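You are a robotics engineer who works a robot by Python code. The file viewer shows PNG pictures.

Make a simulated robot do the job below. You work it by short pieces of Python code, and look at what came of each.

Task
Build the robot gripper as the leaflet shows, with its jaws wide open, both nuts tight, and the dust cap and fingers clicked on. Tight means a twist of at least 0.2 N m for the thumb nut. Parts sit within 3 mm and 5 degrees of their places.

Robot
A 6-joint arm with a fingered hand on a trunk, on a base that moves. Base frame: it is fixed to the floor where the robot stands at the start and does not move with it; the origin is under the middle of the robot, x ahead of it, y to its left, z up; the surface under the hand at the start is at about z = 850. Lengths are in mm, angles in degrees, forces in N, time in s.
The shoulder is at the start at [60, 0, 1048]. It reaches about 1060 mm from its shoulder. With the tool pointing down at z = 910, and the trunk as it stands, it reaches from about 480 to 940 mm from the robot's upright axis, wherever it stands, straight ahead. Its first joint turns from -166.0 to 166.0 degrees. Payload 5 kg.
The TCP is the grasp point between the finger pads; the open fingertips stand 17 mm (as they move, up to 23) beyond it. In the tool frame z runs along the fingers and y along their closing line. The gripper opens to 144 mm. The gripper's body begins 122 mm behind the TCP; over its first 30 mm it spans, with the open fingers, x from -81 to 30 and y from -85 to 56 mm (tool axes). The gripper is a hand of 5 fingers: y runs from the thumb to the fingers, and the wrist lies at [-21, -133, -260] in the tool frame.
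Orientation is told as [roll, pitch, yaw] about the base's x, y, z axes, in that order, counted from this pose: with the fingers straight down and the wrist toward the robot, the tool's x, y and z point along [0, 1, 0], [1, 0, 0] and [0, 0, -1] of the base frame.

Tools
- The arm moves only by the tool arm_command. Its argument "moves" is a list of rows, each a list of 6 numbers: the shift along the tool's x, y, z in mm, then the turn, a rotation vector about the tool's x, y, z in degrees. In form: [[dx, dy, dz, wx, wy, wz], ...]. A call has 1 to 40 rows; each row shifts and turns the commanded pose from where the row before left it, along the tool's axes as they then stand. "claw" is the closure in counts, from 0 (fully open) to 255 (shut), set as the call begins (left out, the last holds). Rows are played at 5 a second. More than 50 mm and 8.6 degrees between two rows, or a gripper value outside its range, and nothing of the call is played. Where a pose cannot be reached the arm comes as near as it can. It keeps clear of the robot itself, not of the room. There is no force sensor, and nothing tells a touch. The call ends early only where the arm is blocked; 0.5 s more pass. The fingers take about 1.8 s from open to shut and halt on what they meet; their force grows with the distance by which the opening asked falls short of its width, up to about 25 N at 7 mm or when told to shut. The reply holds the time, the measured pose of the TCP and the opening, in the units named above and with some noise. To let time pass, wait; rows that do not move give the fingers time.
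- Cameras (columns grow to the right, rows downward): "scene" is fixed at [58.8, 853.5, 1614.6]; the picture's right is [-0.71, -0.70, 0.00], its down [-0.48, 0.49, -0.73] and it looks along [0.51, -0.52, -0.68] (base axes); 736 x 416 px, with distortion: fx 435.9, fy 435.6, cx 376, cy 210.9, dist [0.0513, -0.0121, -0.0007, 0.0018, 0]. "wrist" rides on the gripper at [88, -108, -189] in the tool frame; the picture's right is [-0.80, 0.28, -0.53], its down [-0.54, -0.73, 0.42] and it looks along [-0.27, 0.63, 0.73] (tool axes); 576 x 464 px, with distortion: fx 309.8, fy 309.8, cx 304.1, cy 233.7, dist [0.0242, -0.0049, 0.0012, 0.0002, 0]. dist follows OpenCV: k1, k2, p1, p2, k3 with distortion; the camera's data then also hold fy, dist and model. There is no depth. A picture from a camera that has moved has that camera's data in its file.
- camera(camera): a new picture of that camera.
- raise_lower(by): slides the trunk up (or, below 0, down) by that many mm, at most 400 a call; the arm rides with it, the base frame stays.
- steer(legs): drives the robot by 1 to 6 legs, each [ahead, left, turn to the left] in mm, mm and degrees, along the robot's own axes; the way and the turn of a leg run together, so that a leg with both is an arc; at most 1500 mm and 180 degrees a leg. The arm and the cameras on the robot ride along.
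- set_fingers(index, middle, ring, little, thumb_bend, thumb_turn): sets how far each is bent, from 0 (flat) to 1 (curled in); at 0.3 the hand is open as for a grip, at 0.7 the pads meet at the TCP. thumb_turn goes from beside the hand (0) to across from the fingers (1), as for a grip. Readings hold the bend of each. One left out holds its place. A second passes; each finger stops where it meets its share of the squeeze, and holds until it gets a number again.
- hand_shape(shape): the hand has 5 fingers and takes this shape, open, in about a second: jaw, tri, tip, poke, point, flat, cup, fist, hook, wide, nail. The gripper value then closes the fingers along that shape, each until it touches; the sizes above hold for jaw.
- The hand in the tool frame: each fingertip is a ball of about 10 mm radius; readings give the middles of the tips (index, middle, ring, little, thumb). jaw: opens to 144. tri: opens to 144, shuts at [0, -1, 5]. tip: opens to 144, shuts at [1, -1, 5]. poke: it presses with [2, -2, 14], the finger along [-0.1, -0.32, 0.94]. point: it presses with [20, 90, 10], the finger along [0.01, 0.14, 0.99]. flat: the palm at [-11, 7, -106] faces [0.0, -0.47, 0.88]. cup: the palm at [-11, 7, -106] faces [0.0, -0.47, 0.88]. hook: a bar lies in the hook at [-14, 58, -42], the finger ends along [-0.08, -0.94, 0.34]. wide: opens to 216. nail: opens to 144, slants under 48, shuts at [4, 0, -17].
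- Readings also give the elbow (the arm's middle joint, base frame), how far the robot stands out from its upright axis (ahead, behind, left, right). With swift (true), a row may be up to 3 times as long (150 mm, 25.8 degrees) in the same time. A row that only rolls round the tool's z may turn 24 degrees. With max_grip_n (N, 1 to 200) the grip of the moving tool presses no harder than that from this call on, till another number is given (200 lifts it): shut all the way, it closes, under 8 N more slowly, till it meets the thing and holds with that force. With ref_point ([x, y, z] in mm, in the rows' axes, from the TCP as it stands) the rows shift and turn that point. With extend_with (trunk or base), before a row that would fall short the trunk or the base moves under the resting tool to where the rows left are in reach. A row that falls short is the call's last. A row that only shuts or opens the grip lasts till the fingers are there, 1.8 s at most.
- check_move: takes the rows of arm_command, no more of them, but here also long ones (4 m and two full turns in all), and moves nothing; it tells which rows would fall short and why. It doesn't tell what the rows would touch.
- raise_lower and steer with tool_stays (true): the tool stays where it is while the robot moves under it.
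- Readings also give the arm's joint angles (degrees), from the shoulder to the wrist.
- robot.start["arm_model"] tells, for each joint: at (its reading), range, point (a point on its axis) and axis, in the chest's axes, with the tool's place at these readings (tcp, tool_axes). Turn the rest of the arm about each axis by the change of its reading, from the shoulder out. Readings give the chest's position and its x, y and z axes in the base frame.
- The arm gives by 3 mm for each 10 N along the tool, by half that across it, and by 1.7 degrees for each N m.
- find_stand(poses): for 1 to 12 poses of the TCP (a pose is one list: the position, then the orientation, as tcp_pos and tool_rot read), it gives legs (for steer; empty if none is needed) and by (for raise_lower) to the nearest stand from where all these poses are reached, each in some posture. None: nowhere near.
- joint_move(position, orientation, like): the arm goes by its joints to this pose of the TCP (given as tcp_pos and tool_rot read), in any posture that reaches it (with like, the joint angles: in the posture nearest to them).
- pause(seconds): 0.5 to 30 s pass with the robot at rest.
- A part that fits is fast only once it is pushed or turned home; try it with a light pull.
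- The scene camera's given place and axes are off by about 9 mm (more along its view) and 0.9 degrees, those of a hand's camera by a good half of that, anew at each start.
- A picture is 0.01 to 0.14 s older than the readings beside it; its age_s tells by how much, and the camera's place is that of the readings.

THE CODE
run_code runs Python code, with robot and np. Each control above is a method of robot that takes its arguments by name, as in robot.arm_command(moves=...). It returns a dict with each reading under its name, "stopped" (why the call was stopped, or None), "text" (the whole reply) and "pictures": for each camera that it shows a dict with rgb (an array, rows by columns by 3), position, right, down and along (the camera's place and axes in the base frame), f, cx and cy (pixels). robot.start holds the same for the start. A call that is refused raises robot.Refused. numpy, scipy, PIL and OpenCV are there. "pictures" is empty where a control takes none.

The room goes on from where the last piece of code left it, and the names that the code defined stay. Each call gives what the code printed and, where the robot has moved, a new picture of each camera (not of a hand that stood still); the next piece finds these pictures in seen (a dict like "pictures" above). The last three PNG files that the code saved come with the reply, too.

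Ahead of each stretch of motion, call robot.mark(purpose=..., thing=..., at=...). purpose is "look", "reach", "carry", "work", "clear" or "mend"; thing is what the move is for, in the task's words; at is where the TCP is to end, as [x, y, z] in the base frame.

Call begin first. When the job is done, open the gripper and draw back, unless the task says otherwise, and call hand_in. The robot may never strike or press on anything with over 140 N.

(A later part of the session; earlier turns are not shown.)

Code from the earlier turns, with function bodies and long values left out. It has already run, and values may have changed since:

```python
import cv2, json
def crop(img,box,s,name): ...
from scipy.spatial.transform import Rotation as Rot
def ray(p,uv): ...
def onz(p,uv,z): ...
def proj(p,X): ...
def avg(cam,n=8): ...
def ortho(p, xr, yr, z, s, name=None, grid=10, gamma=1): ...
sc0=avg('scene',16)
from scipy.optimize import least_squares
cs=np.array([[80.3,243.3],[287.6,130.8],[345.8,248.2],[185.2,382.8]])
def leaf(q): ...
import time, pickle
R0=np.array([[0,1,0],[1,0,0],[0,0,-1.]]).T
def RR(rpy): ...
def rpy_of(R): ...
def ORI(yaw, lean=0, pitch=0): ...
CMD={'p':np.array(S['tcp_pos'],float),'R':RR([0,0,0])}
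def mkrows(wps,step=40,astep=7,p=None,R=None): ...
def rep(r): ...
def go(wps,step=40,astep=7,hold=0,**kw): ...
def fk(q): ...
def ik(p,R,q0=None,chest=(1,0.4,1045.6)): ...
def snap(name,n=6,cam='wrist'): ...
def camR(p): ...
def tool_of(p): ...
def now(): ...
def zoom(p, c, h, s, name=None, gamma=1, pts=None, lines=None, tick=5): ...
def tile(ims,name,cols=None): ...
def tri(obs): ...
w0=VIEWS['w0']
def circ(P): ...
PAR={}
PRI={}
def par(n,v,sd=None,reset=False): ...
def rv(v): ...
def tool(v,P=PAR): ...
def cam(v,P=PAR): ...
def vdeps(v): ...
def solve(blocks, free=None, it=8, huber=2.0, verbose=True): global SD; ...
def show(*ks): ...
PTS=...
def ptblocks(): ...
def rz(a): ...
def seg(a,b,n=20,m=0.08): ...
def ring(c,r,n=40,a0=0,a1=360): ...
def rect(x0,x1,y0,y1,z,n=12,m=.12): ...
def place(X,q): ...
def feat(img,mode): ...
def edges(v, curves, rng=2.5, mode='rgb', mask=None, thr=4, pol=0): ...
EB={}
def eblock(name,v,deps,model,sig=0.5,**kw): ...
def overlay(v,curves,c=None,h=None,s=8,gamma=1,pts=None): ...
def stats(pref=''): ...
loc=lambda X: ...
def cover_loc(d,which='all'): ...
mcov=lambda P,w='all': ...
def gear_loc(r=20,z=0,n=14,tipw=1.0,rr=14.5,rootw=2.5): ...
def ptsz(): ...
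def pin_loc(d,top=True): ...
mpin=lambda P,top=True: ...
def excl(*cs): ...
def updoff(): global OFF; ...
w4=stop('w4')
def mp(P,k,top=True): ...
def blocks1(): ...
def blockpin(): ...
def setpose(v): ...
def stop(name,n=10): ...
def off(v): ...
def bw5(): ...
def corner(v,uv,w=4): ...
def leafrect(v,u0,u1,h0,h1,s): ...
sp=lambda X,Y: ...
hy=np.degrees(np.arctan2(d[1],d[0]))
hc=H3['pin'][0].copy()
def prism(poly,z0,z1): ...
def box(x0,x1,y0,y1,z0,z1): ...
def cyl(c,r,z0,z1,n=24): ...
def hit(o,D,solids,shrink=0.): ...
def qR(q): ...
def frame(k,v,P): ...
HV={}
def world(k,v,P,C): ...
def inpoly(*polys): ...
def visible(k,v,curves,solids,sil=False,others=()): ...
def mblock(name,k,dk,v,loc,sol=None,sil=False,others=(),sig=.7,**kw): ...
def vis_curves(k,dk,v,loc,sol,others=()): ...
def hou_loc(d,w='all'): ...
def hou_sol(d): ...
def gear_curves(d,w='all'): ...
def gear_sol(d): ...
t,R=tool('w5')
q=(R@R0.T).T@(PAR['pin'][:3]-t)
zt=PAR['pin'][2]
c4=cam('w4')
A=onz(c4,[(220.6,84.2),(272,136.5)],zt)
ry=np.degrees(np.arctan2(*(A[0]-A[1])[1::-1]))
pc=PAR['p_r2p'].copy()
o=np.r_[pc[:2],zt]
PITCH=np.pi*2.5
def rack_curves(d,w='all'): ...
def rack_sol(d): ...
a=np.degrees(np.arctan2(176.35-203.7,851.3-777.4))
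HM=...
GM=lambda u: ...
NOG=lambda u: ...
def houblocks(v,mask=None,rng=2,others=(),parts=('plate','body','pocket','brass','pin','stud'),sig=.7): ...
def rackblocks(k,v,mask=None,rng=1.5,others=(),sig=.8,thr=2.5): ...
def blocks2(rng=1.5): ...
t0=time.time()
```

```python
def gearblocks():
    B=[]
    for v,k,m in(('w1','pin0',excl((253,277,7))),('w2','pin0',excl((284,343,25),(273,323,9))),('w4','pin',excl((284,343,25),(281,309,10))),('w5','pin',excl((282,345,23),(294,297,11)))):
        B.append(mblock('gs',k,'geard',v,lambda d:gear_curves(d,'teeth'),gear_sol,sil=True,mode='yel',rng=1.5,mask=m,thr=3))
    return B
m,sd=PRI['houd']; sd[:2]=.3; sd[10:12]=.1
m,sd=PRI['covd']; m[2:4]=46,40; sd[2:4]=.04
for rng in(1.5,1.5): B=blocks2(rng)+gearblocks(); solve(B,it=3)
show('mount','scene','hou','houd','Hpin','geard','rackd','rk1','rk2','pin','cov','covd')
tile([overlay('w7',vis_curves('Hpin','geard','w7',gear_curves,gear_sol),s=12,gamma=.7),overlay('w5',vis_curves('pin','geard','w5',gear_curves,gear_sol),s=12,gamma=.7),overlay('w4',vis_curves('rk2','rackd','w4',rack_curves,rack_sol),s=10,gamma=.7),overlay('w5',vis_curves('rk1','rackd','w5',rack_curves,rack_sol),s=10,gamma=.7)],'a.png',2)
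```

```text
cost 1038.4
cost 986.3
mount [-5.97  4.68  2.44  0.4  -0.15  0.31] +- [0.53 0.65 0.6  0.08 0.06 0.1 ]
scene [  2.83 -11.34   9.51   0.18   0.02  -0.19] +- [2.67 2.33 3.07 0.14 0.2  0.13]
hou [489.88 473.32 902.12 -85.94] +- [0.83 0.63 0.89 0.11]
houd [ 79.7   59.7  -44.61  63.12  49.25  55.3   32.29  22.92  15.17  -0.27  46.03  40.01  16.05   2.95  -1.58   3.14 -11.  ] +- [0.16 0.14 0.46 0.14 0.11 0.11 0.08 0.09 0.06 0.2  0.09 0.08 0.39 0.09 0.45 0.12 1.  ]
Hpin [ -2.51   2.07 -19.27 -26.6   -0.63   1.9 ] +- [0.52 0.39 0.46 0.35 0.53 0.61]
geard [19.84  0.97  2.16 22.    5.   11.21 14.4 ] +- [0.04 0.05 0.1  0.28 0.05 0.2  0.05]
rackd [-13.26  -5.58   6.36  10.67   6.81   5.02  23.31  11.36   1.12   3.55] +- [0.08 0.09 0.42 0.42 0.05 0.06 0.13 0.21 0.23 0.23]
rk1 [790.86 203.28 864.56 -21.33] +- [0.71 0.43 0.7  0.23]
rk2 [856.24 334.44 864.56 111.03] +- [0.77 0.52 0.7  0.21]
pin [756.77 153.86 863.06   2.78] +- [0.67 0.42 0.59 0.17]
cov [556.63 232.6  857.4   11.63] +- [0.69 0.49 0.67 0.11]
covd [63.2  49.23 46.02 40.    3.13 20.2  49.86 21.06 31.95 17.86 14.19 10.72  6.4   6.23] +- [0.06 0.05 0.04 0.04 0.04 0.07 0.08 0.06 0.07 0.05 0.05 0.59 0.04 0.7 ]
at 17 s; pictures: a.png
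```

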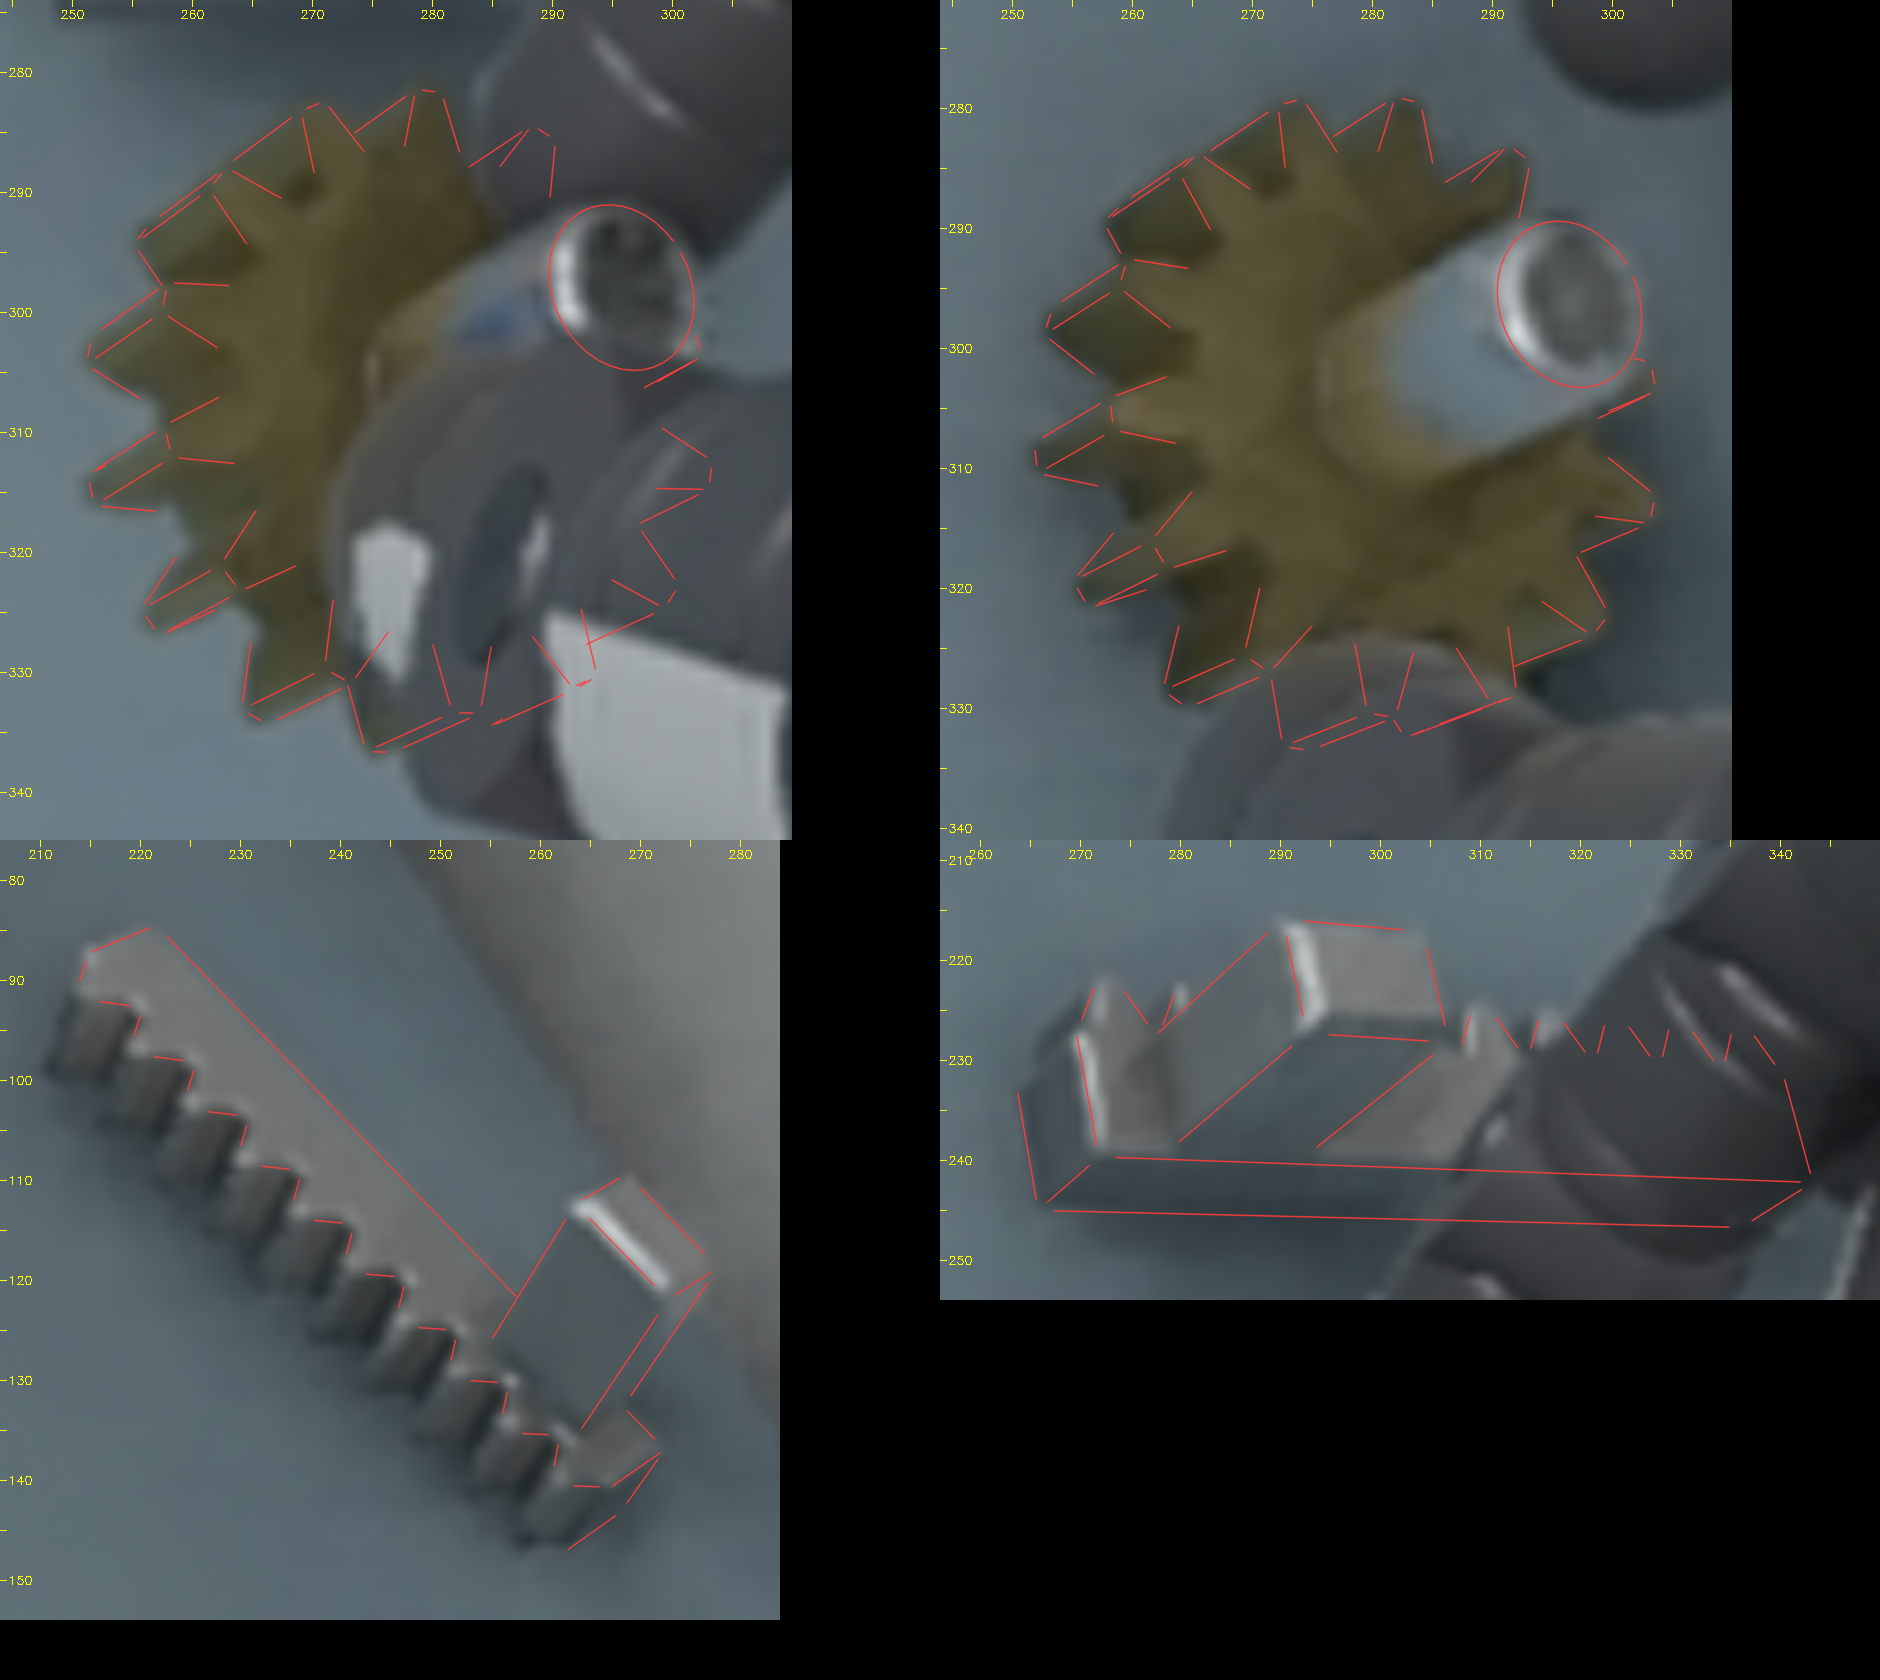

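```python
def held_pt(k,x): q=PAR[k]; return q[:3]+qR(q)@np.array(x,float)   # in the hand's level frame
def hpt(x): return PAR['hou'][:3]+rz(PAR['hou'][3])@np.array(x,float)
yaw=PAR['hou'][3]+90-PAR['Hpin'][3]; R=ORI(yaw); print(yaw,off('w8'))
tgt=hpt([0,0,8])-R@R0.T@held_pt('Hpin',[0,0,-11.2]); print(tgt)
r=go([(tgt-off('w8')*.6+[3,-3,14],R),(tgt-off('w8')*.6,R,12)],step=30,hold=2)
w9=stop('w9'); s9=snap('s9',10,'scene')
oth=[('Hpin',gear_sol(PAR['geard']))]; HV['s9']='w9'
tile([overlay('w9',vis_curves('Hpin','geard','w9',gear_curves,gear_sol)+vis_curves('hou','houd','w9',hou_loc,hou_sol,oth),c=(260,315),h=(115,115),s=4,gamma=.7),overlay('s9',vis_curves('Hpin','geard','s9',gear_curves,gear_sol)+vis_curves('hou','houd','s9',hou_loc,hou_sol,oth),c=(352,277),h=(38,38),s=12,gamma=.7)],'a.png',2)
```

```text
30.655184453915087 [ 1.95630602 -1.2850879   1.27450011]
[493.34818472 473.11250022 940.58095731]
t 18.3 stop None tcp [491.3, 474.6, 938.7] [0.1, 0.0, 30.7] cmd [492.2 473.9 939.8] [ 0.   0.  30.7] w 8.5 J [-49.7, 15.8, 0.0, 105.1, -33.6, 30.0, 31.4]
w9 t [493.31 473.74 939.44] [ 0.09  0.08 30.8 ] read-cmd [-0.9  0.7 -1.1] cam-cmd [ 1.9 -0.3  0. ] tips [1.4, 13.1, 5.9] [0.3, -13.3, 5.0]
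at 18 s; pictures: scene, wrist, a.png
```

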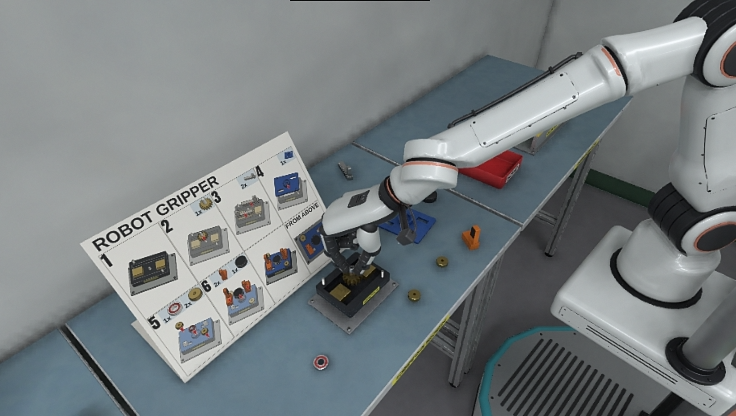

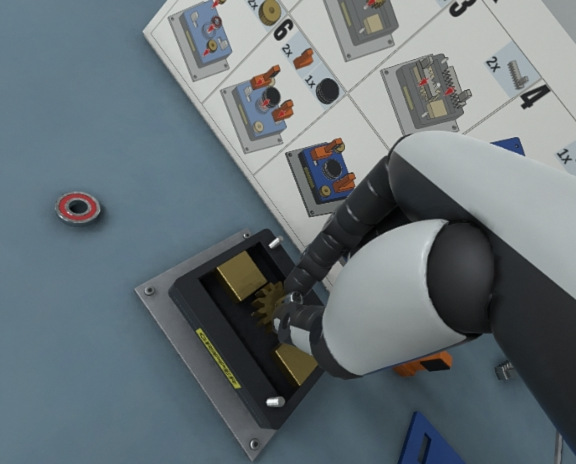

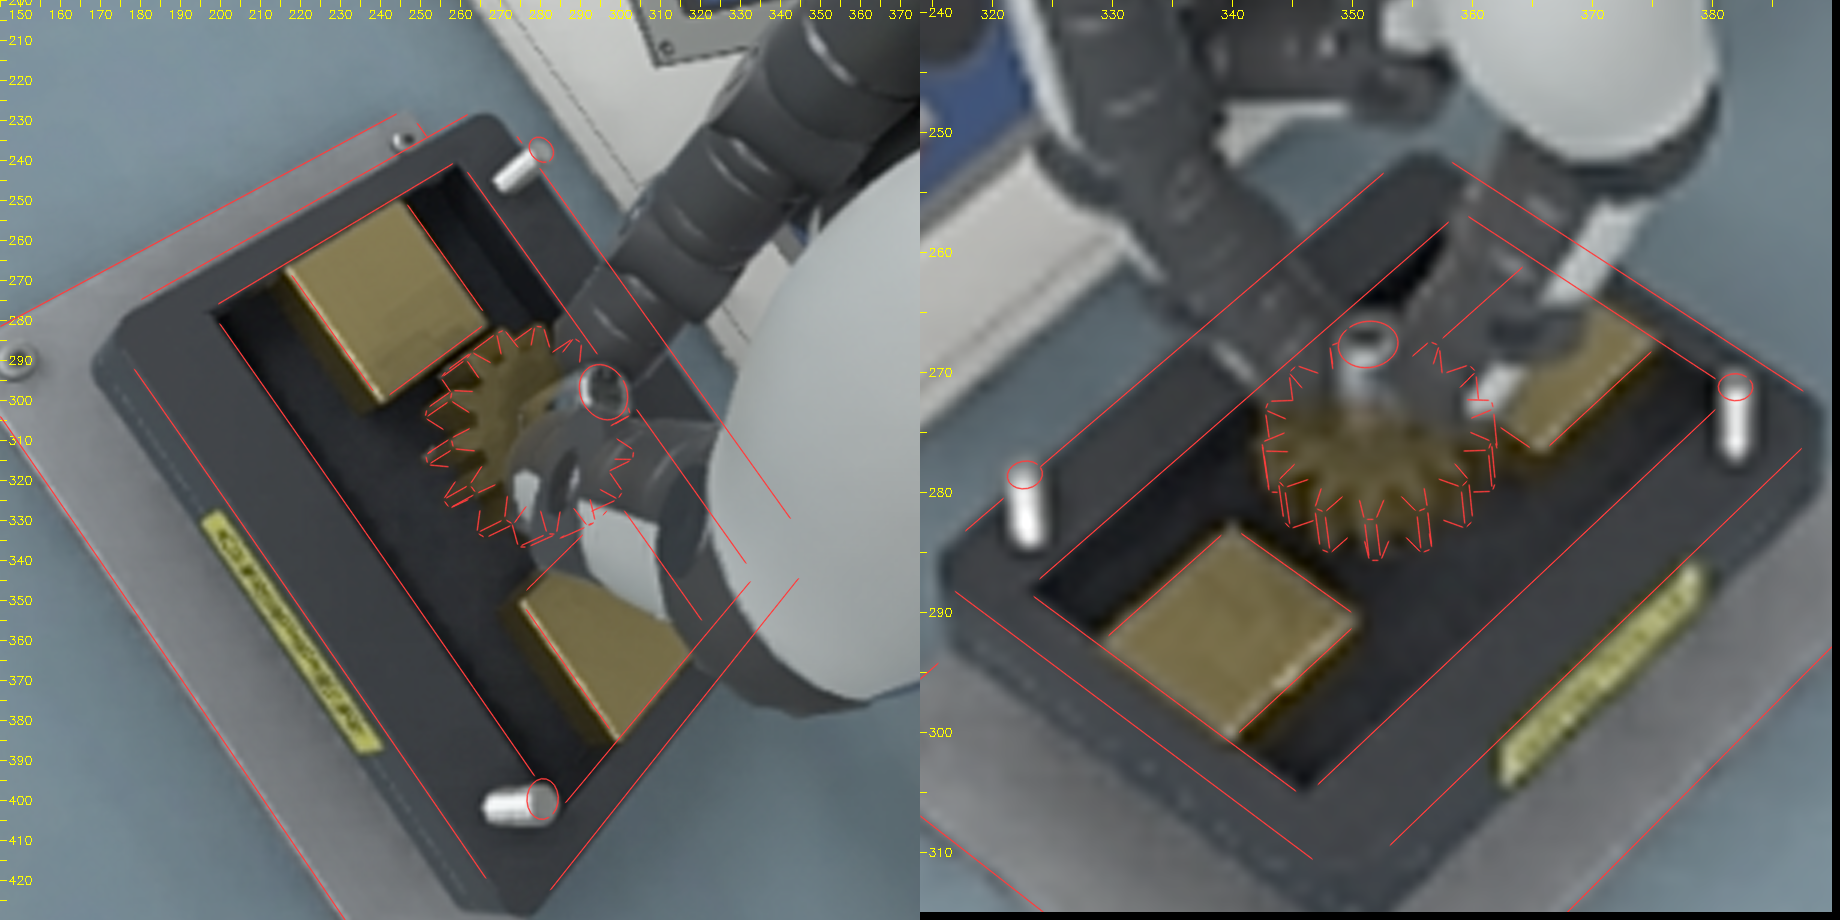

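```python
BASE=list(B)
def b9(rng):
    return houblocks('w9',NOG,rng,oth)+[mblock('Hg','Hpin','geard','s9',lambda d:gear_curves(d,'teeth'),gear_sol,sil=True,mode='yel',rng=1.2,mask=lambda u:u[1]>275.5,thr=3,sig=.6)]
for rng in(2.5,1.5): N=b9(rng); solve(N,free=['d_w9'],it=4)
N=b9(1.5); solve(BASE+N,it=3); show('mount','hou','Hpin','d_w9')
def rel(k,v,x=(0,0,0)):
    o,R=frame(k,v,PAR); Rh=rz(PAR['hou'][3]); Rr=Rh.T@R
    return (Rh.T@(o+R@np.array(x,float)-PAR['hou'][:3])).round(2),Rot.from_matrix(Rr).as_euler('zxy',degrees=True).round(2)
print(rel('Hpin','w9',(0,0,-11.2)),rel('Hpin','w9',(0,0,0)),off('w9'))
print({k:(len(b[3]),round(float(np.median(abs(b[2](PAR)))*b[4]),2)) for k,b in EB.items() if k.endswith('9')})
```

```text
cost 248.2
cost 142.3
cost 1110.4
mount [-6.09  4.57  2.78  0.36 -0.19  0.25] +- [0.5  0.64 0.58 0.08 0.05 0.09]
hou [489.81 472.99 901.47 -85.87] +- [0.75 0.54 0.77 0.09]
Hpin [ -2.51   2.03 -19.25 -26.58  -0.6    2.03] +- [0.52 0.39 0.46 0.34 0.52 0.6 ]
d_w9 [ 0.37  0.43 -0.27 -0.03  0.   -0.02] +- [0.49 0.43 0.46 0.05 0.06 0.05]
(array([-1.3 ,  0.43,  7.26]), array([90.1 , -1.66, -1.44])) (array([-1.58,  0.75, 18.46]), array([90.1 , -1.66, -1.44])) [ 1.50719977  0.28005397 -0.64481196]
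numpy/_core/fromnumeric.py:3860: RuntimeWarning: Mean of empty slice.
  return _methods._mean(a, axis=axis, dtype=dtype,
numpy/_core/_methods.py:144: RuntimeWarning: invalid value encountered in scalar divide
  ret = ret.dtype.type(ret / rcount)
{'hplate@w9': (154, 0.25), 'hbody@w9': (143, 0.27), 'hpocket@w9': (143, 0.18), 'hbrass@w9': (84, 0.05), 'hpin@w9': (0, nan), 'hstud@w9': (34, 0.23), 'Hg@s9': (33, 0.19)}
at 18 s; pictures: none, as the robot has not moved
```

```python
def hv(x): return rz(PAR['hou'][3])@np.array(x,float)
r=go([(CMD['p']+hv([1.3,-.43,-3.5]),None),(CMD['p']+hv([1.3,-.43,-7.2]),None)],hold=1)
def track(v,held,hd,hsol,mask,rngs=(2.5,1.5),parts=('plate','body','pocket','brass','stud'),extra=None):
    oth=[(held,hsol(PAR[hd]))] if held else []
    for rng in rngs:
        N=houblocks(v,mask,rng,oth,parts)+(extra(v,rng) if extra else []); solve(N,free=['d_'+v],it=4,verbose=False)
    return N
w10=stop('w10'); track('w10','Hpin','geard',gear_sol,NOG); print(rel('Hpin','w10',(0,0,-11.2)),off('w10'))
```

```text
t 19.3 stop None tcp [491.8, 473.6, 933.2] [0.1, 0.1, 30.7] cmd [491.8 472.6 932.6] [ 0.   0.  30.7] w 8.5 J [-49.5, 16.1, 0.0, 105.7, -34.0, 29.0, 32.3]
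w10 t [493.18 472.75 933.09] [ 0.08  0.06 30.78] read-cmd [-0.   1.   0.6] cam-cmd [1.7 0.4 0.8] tips [1.4, 13.1, 5.9] [0.3, -13.3, 5.0]
(array([0.28, 0.55, 0.78]), array([90.09, -1.63, -1.45])) [2.05964269 0.04801196 0.07318549]
at 19 s; pictures: scene, wrist
```

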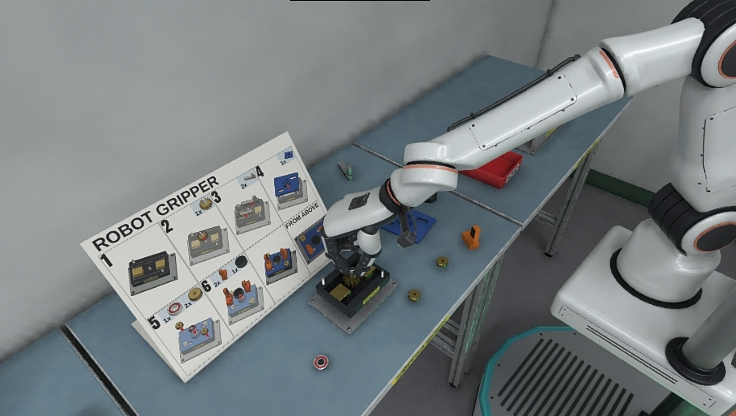

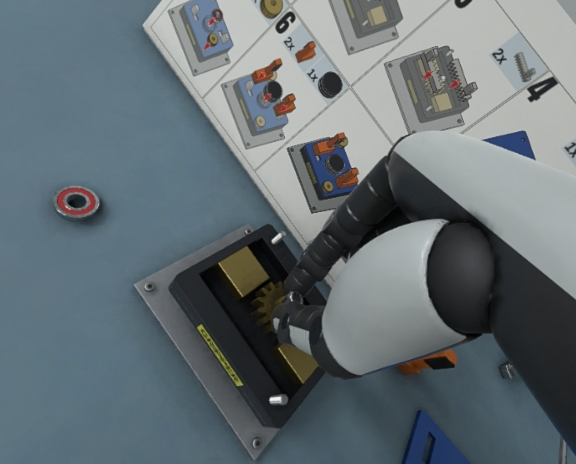

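```python
robot.mark(purpose='work',thing='pinion',at=[492,473,920])
r=go([(CMD['p']+hv([-.25,-.5,-2]),None),(CMD['p']+hv([-.25,-.5,-8]),None,2)],hold=1)
w11=stop('w11'); track('w11','Hpin','geard',gear_sol,NOG); print(rel('Hpin','w11',(0,0,-11.2)),off('w11'))
tile([overlay('w11',vis_curves('Hpin','geard','w11',gear_curves,gear_sol)+vis_curves('hou','houd','w11',hou_loc,hou_sol,oth),c=(280,310),h=(55,50),s=8,gamma=.7)],'a.png')
```

```text
t 20.4 stop None tcp [489.9, 473.5, 930.4] [0.1, 0.0, 30.7] cmd [491.3 472.8 924.6] [ 0.   0.  30.7] w 8.6 J [-49.7, 16.2, 0.0, 106.1, -34.6, 28.4, 33.5]
w11 t [491.99 472.55 927.92] [ 0.11 -0.07 30.86] read-cmd [-1.4  0.7  5.8] cam-cmd [ 1.  -0.5  4.1] tips [1.4, 13.1, 5.9] [0.3, -13.3, 5.0]
(array([ 0.08, -1.18, -3.03]), array([90.15, -1.54, -1.36])) [ 0.79949171 -0.13817183  4.26570259]
at 20 s; pictures: scene, wrist, a.png
```

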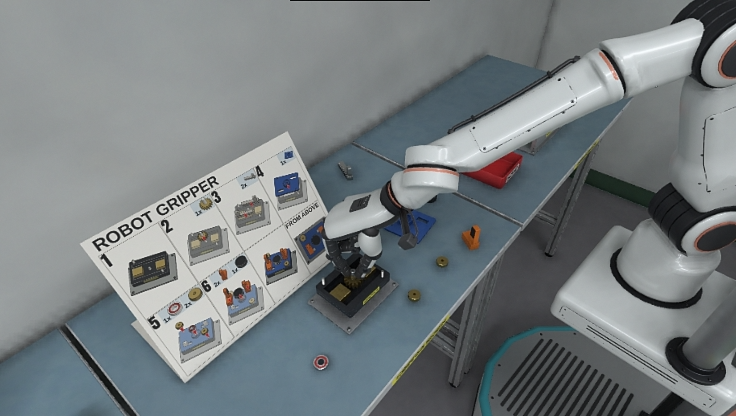

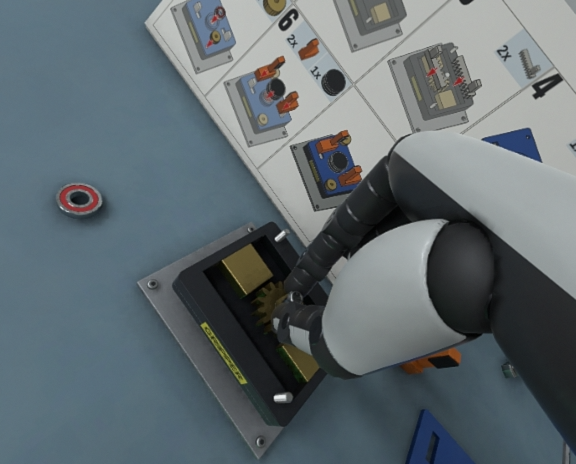

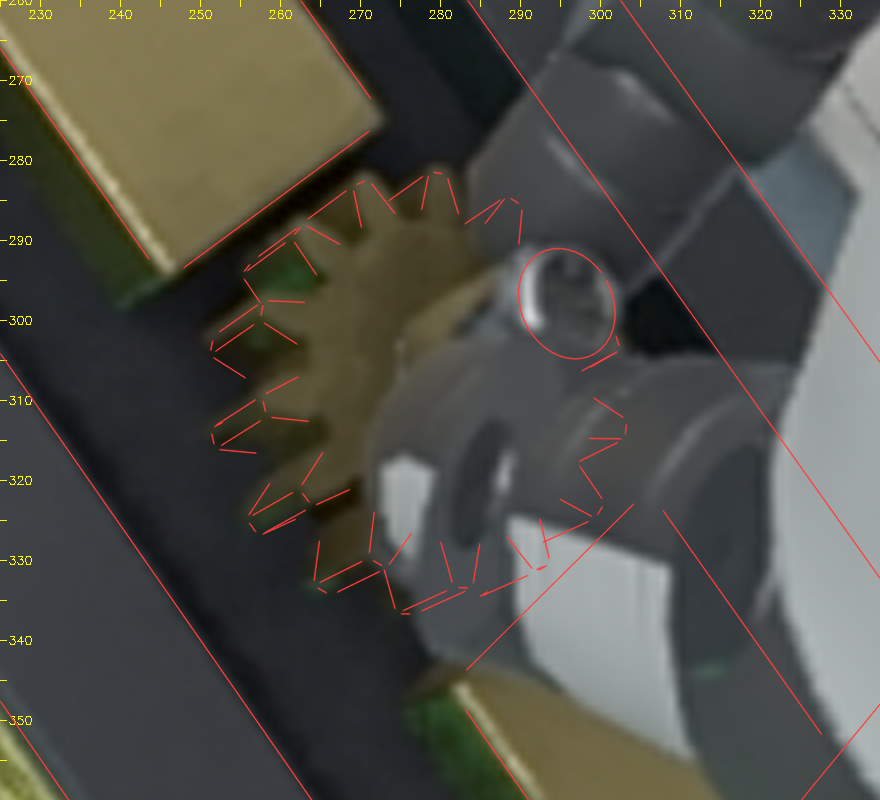

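```python
s11=snap('s11',16,'scene'); HV['s11']='w11'
def heldfit(k,v,s=None,extra=[],rng=1.5):
    for it in range(2):
        N=[mblock('Hg',k,'geard',v,lambda d:gear_curves(d,'top'),gear_sol,mode='rgb',rng=rng,mask=GM,thr=3,sig=.5),
           mblock('Hs',k,'geard',v,lambda d:gear_curves(d,'shaft'),None,mode='rgb',rng=1.2,mask=lambda u:u[1]<301,thr=3,sig=.7)]
        if s: N+=[mblock('Hg',k,'geard',s,lambda d:gear_curves(d,'teeth'),gear_sol,sil=True,mode='yel',rng=1.2,mask=lambda u:u[1]>279,thr=3,sig=.5)]
        solve(N+extra,free=[k],it=4,verbose=False)
    return N
for v,s in(('w9','s9'),('w10',None),('w11','s11')):
    par('Hp'+v,PAR['Hpin'].copy(),[2,2,.5,10,2,2],reset=True); heldfit('Hp'+v,v,s); show('Hp'+v); print(rel('Hp'+v,v,(0,0,-11.2)),rel('Hp'+v,v,(0,0,0))[0])
tile([overlay('w11',vis_curves('Hpw11','geard','w11',gear_curves,gear_sol),c=(280,310),h=(36,36),s=12,gamma=.6),overlay('s11',vis_curves('Hpw11','geard','s11',gear_curves,gear_sol),c=(352,279),h=(18,18),s=24,gamma=.6),zoom(w10,(280,310),36,12,gamma=.6),zoom(w11,(280,310),36,12,gamma=.6)],'a.png',2)
```

```text
Hpw9 [ -2.68   2.49 -18.22 -25.69  -0.32   1.76] +- [0.22 0.17 0.37 0.42 0.51 0.49]
(array([-1.71,  0.1 ,  8.29]), array([90.99, -1.54, -1.06])) [-1.92  0.4  19.48]
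Hpw10 [ -2.5    2.73 -18.52 -26.96  -0.05   1.34] +- [0.27 0.18 0.45 0.42 0.59 0.52]
(array([-0.51,  0.32,  1.51]), array([89.7 , -1.26, -0.64])) [-0.64  0.56 12.7 ]
Hpw11 [ -2.56   2.71 -18.22 -26.84   0.11   1.77] +- [0.2  0.16 0.36 0.4  0.57 0.48]
(array([-0.66, -1.54, -2.01]), array([89.89, -1.62, -0.6 ])) [-0.77 -1.23  9.19]
at 20 s; pictures: a.png
```

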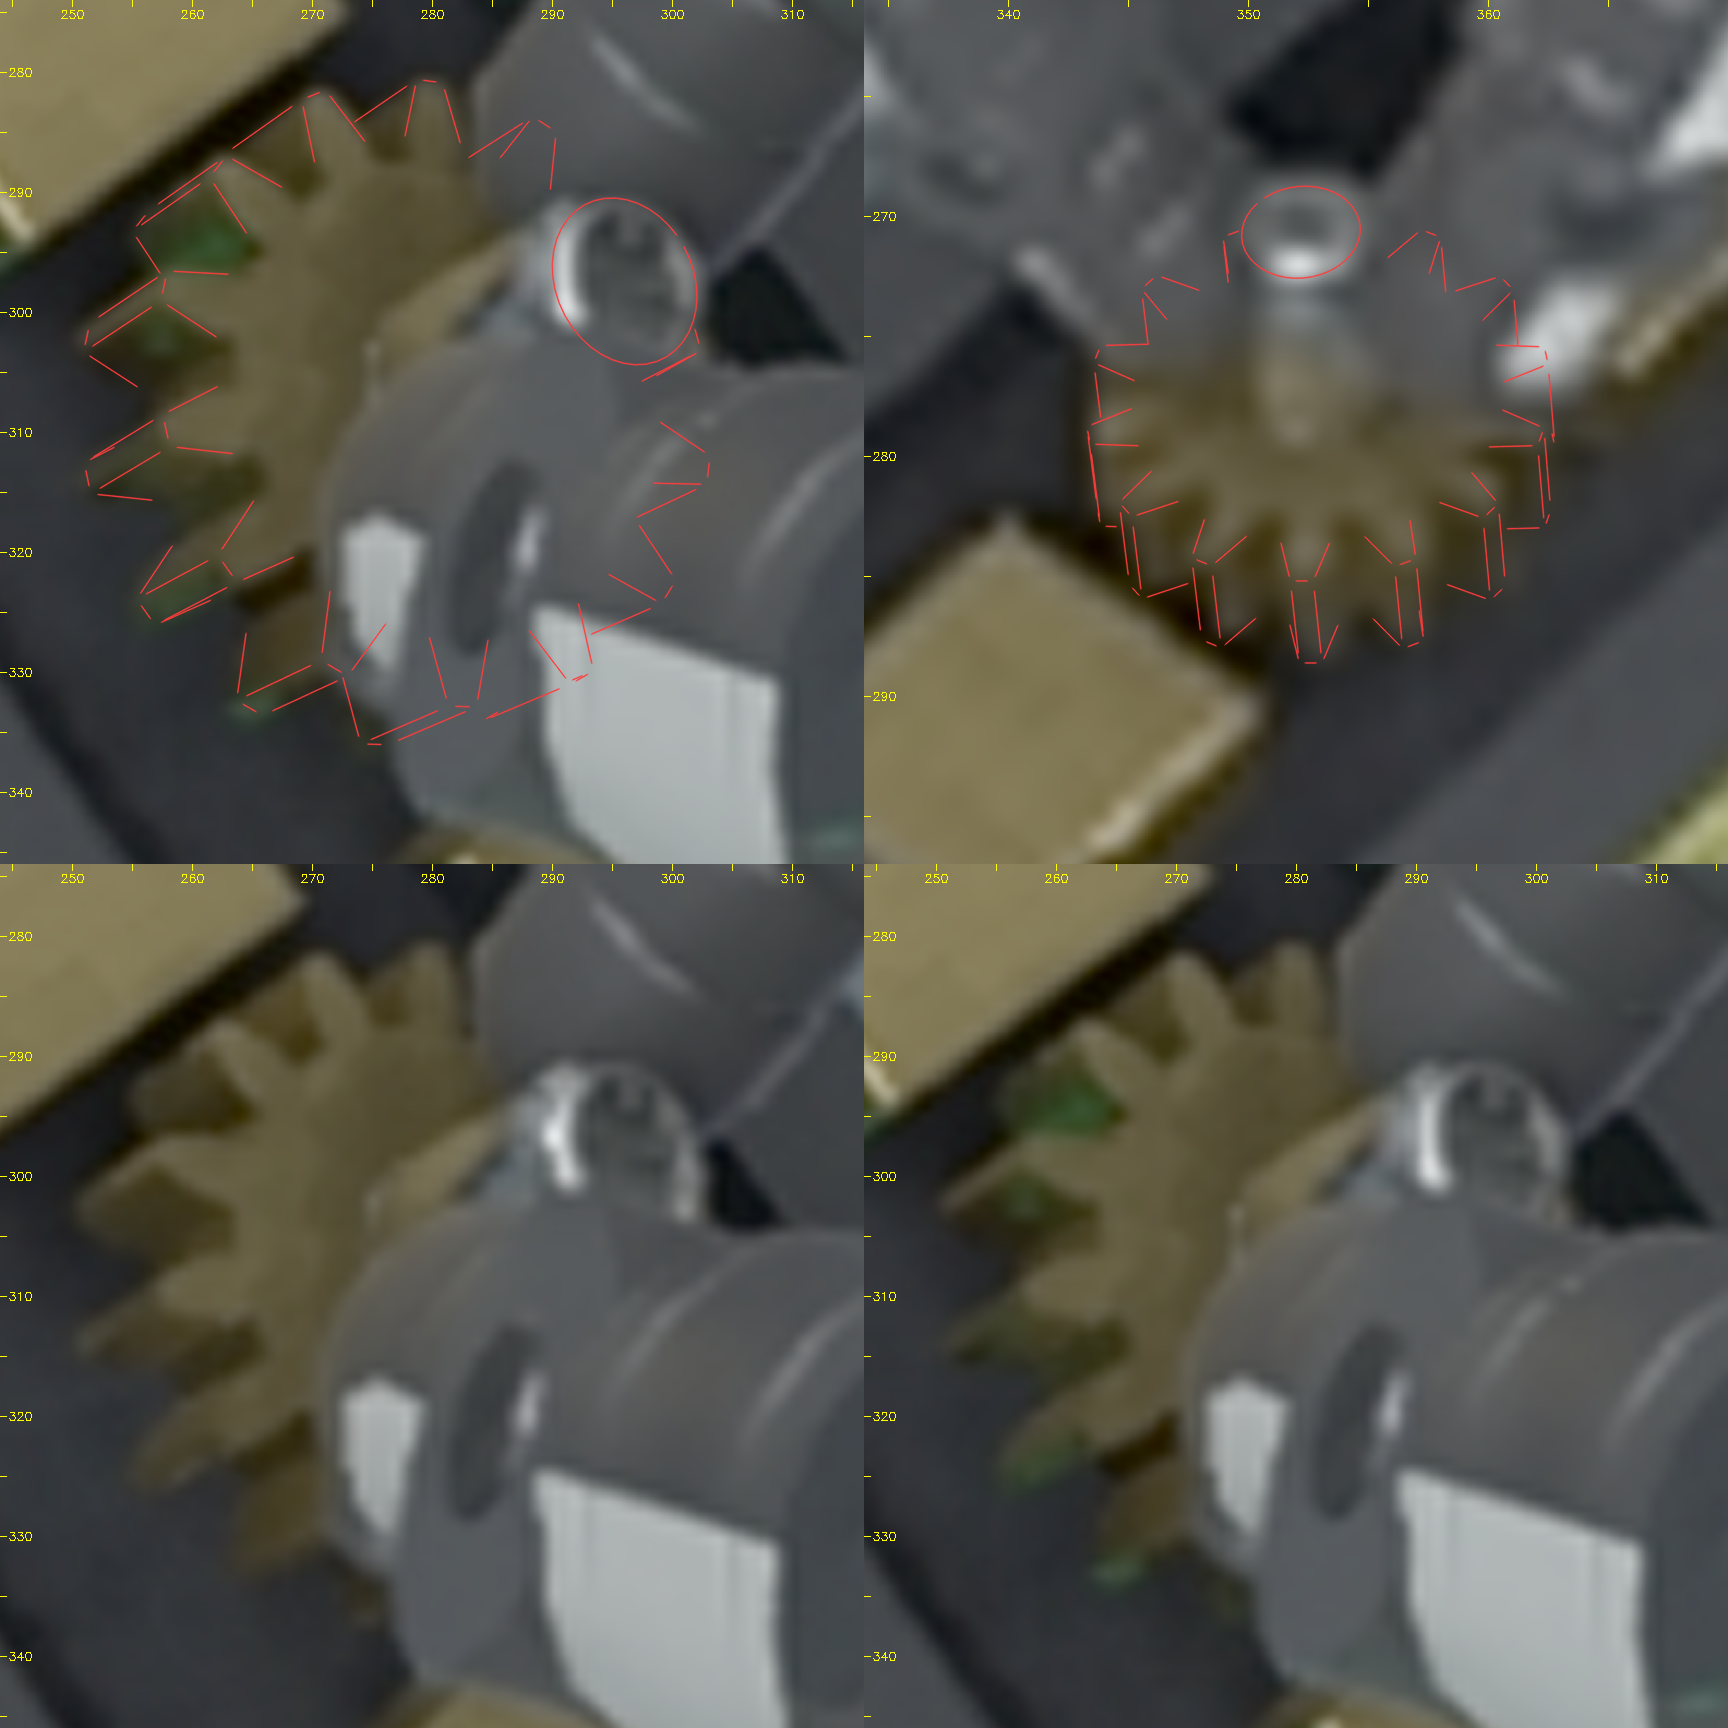

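```python
r=go([(CMD['p']+hv([.3,.7,2.6]),None),(CMD['p']+hv([.6,1.6,2.6]),None)],hold=1)
def chk(v):
    stop(v); track(v,'Hpw11','geard',gear_sol,NOG); par('Hp'+v,PAR['Hpw11'].copy(),[2,2,.2,10,1,1],reset=True); heldfit('Hp'+v,v); print(PAR['Hp'+v].round(2),rel('Hp'+v,v,(0,0,-11.2)),off(v).round(2))
chk('w12')
```

```text
t 21.2 stop None tcp [491.1, 471.7, 929.6] [0.1, 0.1, 30.7] cmd [493.  472.3 927.2] [ 0.   0.  30.7] w 8.6 J [-49.4, 16.2, 0.0, 106.1, -34.2, 28.4, 32.8]
w12 t [493.21 471.17 928.38] [ 0.11  0.06 30.8 ] read-cmd [-1.9 -0.6  2.4] cam-cmd [ 0.2 -1.9  1.1] tips [1.4, 13.1, 5.9] [0.7, -14.0, 4.5]
[ -2.62   3.25 -18.11 -27.11   1.03   1.63] (array([ 0.12, -0.56, -1.59]), array([89.55, -2.01,  0.23])) [ 0.64 -0.93  1.96]
at 21 s; pictures: scene, wrist
```

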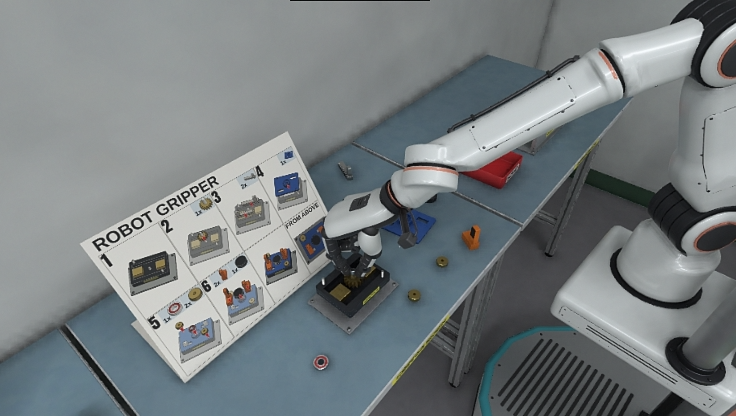

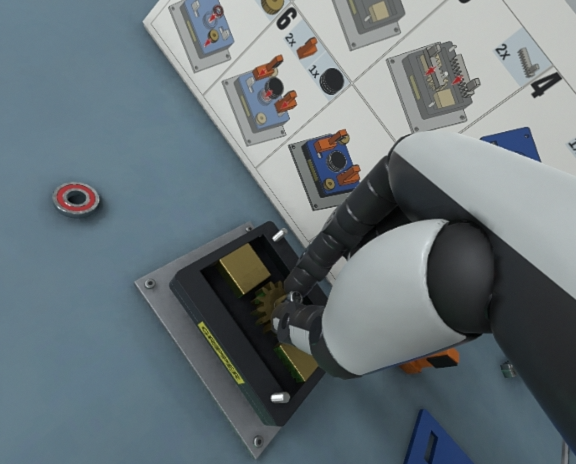

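```python
r=go([(CMD['p']+hv([0,.3,-1]),None),(CMD['p']+hv([0,.3,-3]),None,1)],hold=1)
chk('w13')
```

```text
t 22.2 stop None tcp [492.4, 472.6, 926.2] [0.1, 0.0, 30.7] cmd [493.3 472.3 924.2] [ 0.   0.  30.7] w 8.5 J [-49.4, 16.5, 0.0, 106.1, -34.4, 28.0, 33.3]
w13 t [494.37 471.19 925.61] [ 0.01  0.04 30.71] read-cmd [-0.9  0.3  2. ] cam-cmd [ 1.8 -2.7  2.2] tips [1.4, 13.1, 5.9] [0.7, -14.0, 4.5]
[ -2.62   3.12 -18.12 -27.28   0.62   1.29] (array([ 0.12,  0.62, -4.75]), array([89.32, -1.47, -0.06])) [ 1.32 -0.69  1.82]
at 22 s; pictures: scene, wrist
```

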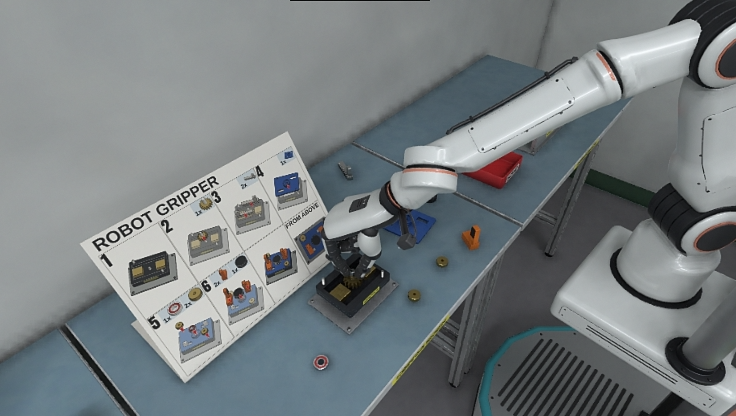

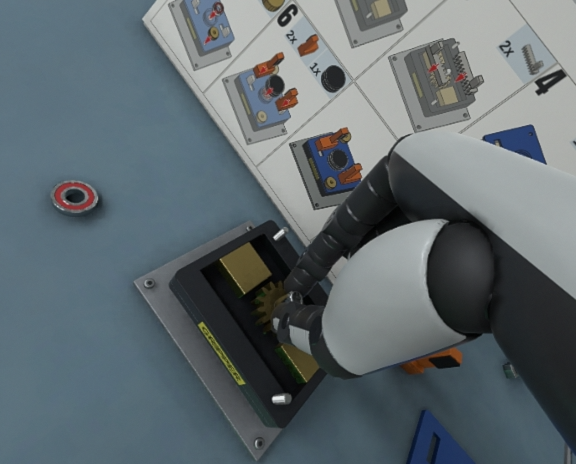

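```python
r=go([(CMD['p']+hv([0,-.4,-2]),None),(CMD['p']+hv([0,-.4,-9.5]),None,2)],hold=1)
chk('w14')
```

```text
t 23.5 stop None tcp [491.9, 473.0, 918.2] [0.1, -0.1, 30.7] cmd [492.9 472.3 914.7] [ 0.   0.  30.7] w 8.5 J [-49.4, 17.2, 0.0, 106.5, -35.4, 26.8, 35.0]
w14 t [493.83 471.93 917.15] [ 0.19 -0.12 30.74] read-cmd [-1.   0.7  3.5] cam-cmd [ 1.5 -0.9  3.8] tips [1.4, 13.1, 5.9] [0.7, -14.0, 4.5]
[ -2.41   2.81 -18.1  -27.71   0.06   0.45] (array([ -0.01,   1.05, -12.8 ]), array([88.95, -0.37, -0.01])) [ 1.56 -0.42  3.25]
at 24 s; pictures: scene, wrist
```

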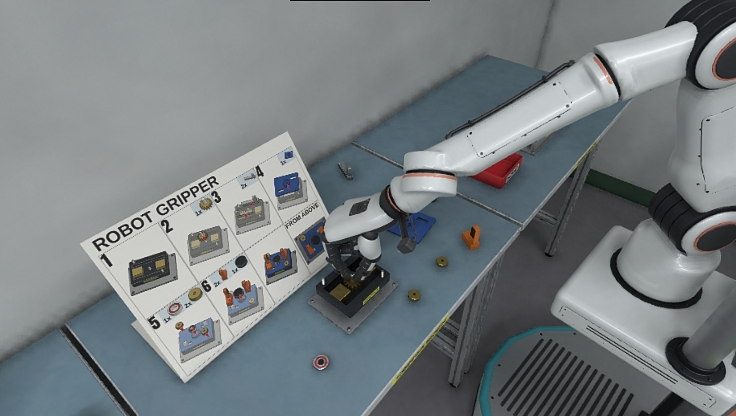

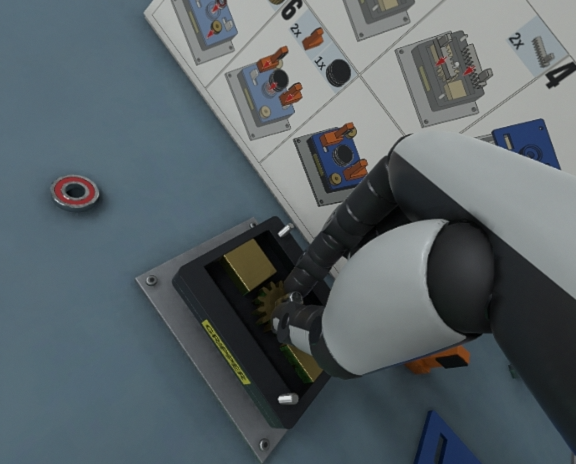

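```python
for v,uv in(('w4',[(198,0),(246,78),(283,140)]),('w2',[(209,0),(302,146),(335,192)]),('w0',[(17,0),(100,62),(300,192)]),('w1',[(196,62),(255,135),(320,210)])):
    print(v,onz(cam(v),uv,853).round(0).tolist())
r=least_squares(lambda q:(proj(cam('s0'),leaf(q)+[0,0,3])-cs).ravel(),[594,408,0.05,450,300,.5]); LEAF=leaf(r.x)+[0,0,3]; print(LEAF.round(),r.x)
print(onz(cam('s0'),[(352,144),(310,168),(487,57),(0,356)],853).round())
tile([zoom(w4,(230,100),(110,100),4,gamma=.6),zoom(s9,(400,190),(90,70),6,gamma=.7)],'a.png')
tile([zoom(sc0,(330,130),(200,130),4,gamma=.8)],'b.png')
```

```text
w4 [[886.0, 546.0, 853.0], [890.0, 421.0, 853.0], [892.0, 326.0, 853.0]]
w2 [[879.0, 661.0, 853.0], [892.0, 403.0, 853.0], [903.0, 325.0, 853.0]]
w0 [[911.0, 448.0, 853.0], [905.0, 298.0, 853.0], [937.0, -160.0, 853.0]]
w1 [[885.0, 571.0, 853.0], [893.0, 414.0, 853.0], [910.0, 246.0, 853.0]]
[[ 716.  828. 1117.]
 [ 746.  407. 1117.]
 [ 597.  397.  855.]
 [ 567.  817.  855.]] [596.6656012  396.73105095   0.07143253 421.52457147 302.1729918    0.51925416]
[[ 904.   86.  853.]
 [ 902.  255.  853.]
 [ 959. -728.  853.]
 [ 865. 1027.  853.]]
at 24 s; pictures: b.png
```

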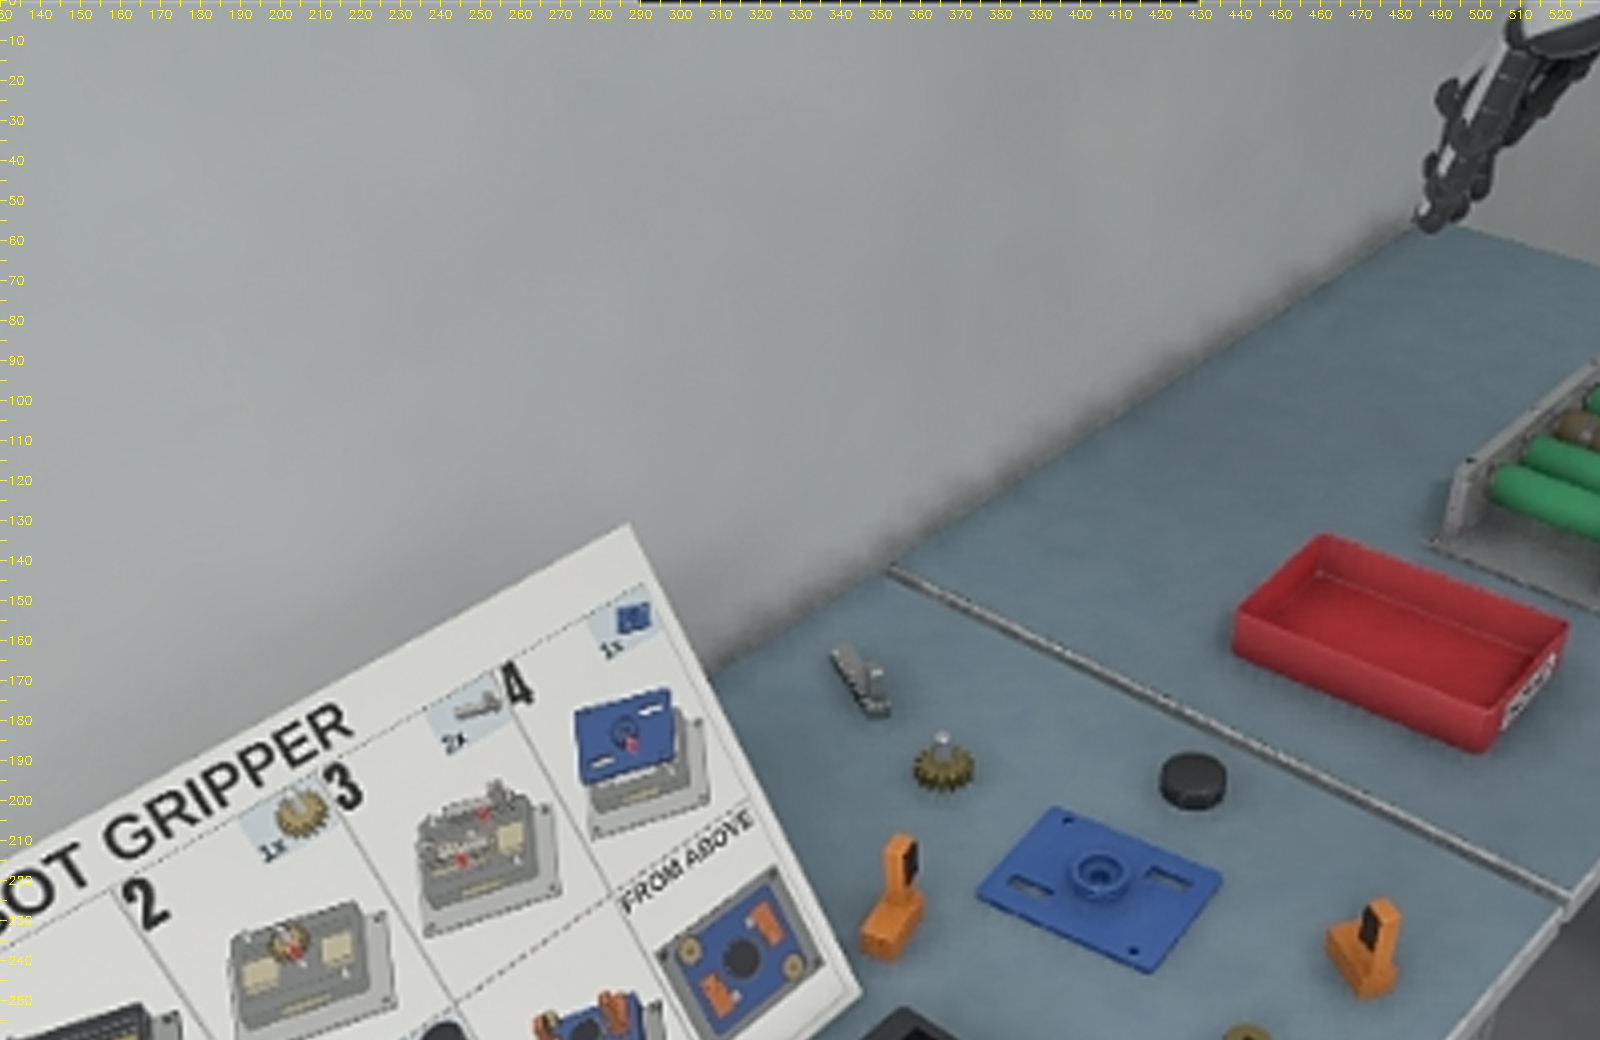

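```python
from scipy.ndimage import gaussian_filter
ca,sa=np.cos(np.radians(4.1)),np.sin(np.radians(4.1))
def wallimg(v,D):
    s,z=np.meshgrid(np.arange(-150,250,2.),np.arange(1100,900,-2.)); X=np.stack([900+D*ca-s*sa,334+D*sa+s*ca,z],-1)
    c=cam(v); uv=proj(c,X.reshape(-1,3)).reshape(*s.shape,2).astype(np.float32)
    g=c['rgb'].astype(np.float32).mean(2); m=np.zeros(g.shape,np.uint8); cv2.fillPoly(m,[np.int32([(255,5),(570,5),(570,160),(440,118),(395,125),(360,150)])],1)
    M=cv2.remap(m.astype(np.float32),uv[...,0],uv[...,1],cv2.INTER_LINEAR)>.99; I=np.log(cv2.remap(g,uv[...,0],uv[...,1],cv2.INTER_LINEAR)+1)
    f=lambda sg:gaussian_filter(I*M,sg)/(gaussian_filter(M*1.,sg)+1e-6)
    return f(1.5)-f(7),gaussian_filter(M*1.,7)>.9
for a,b in(('w2','w3'),('w2','w4'),('w1','w2'),('w3','w7'),('w1','w4')):
    out=[]
    for D in range(-10,100,10):
        (A,ma),(Bm,mb)=wallimg(a,D),wallimg(b,D); m=ma&mb
        out.append(round(float(np.corrcoef(A[m],Bm[m])[0,1]),2) if m.sum()>200 else None)
    print(a,b,out)
tile([zoom(w0,(500,380),(40,25),8,gamma=.7),zoom(sc0,(545,40),(40,40),8)],'a.png')
```

```text
w2 w3 [0.86, 0.92, 0.95, 0.97, 0.97, 0.95, 0.95, 0.95, 0.95, 0.94, 0.92]
w2 w4 [None, None, 0.99, 0.98, 0.97, 0.94, 0.95, 0.95, 0.95, 0.95, 0.96]
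w1 w2 [0.74, 0.87, 0.93, 0.93, 0.87, 0.76, 0.63, 0.47, 0.34, 0.21, 0.12]
w3 w7 [0.73, 0.87, 0.93, 0.9, 0.81, 0.71, 0.61, 0.52, 0.47, 0.43, 0.66]
w1 w4 [None, None, None, 0.97, 0.91, 0.84, 0.73, 0.63, 0.5, 0.41, 0.31]
at 24 s; pictures: a.png
```

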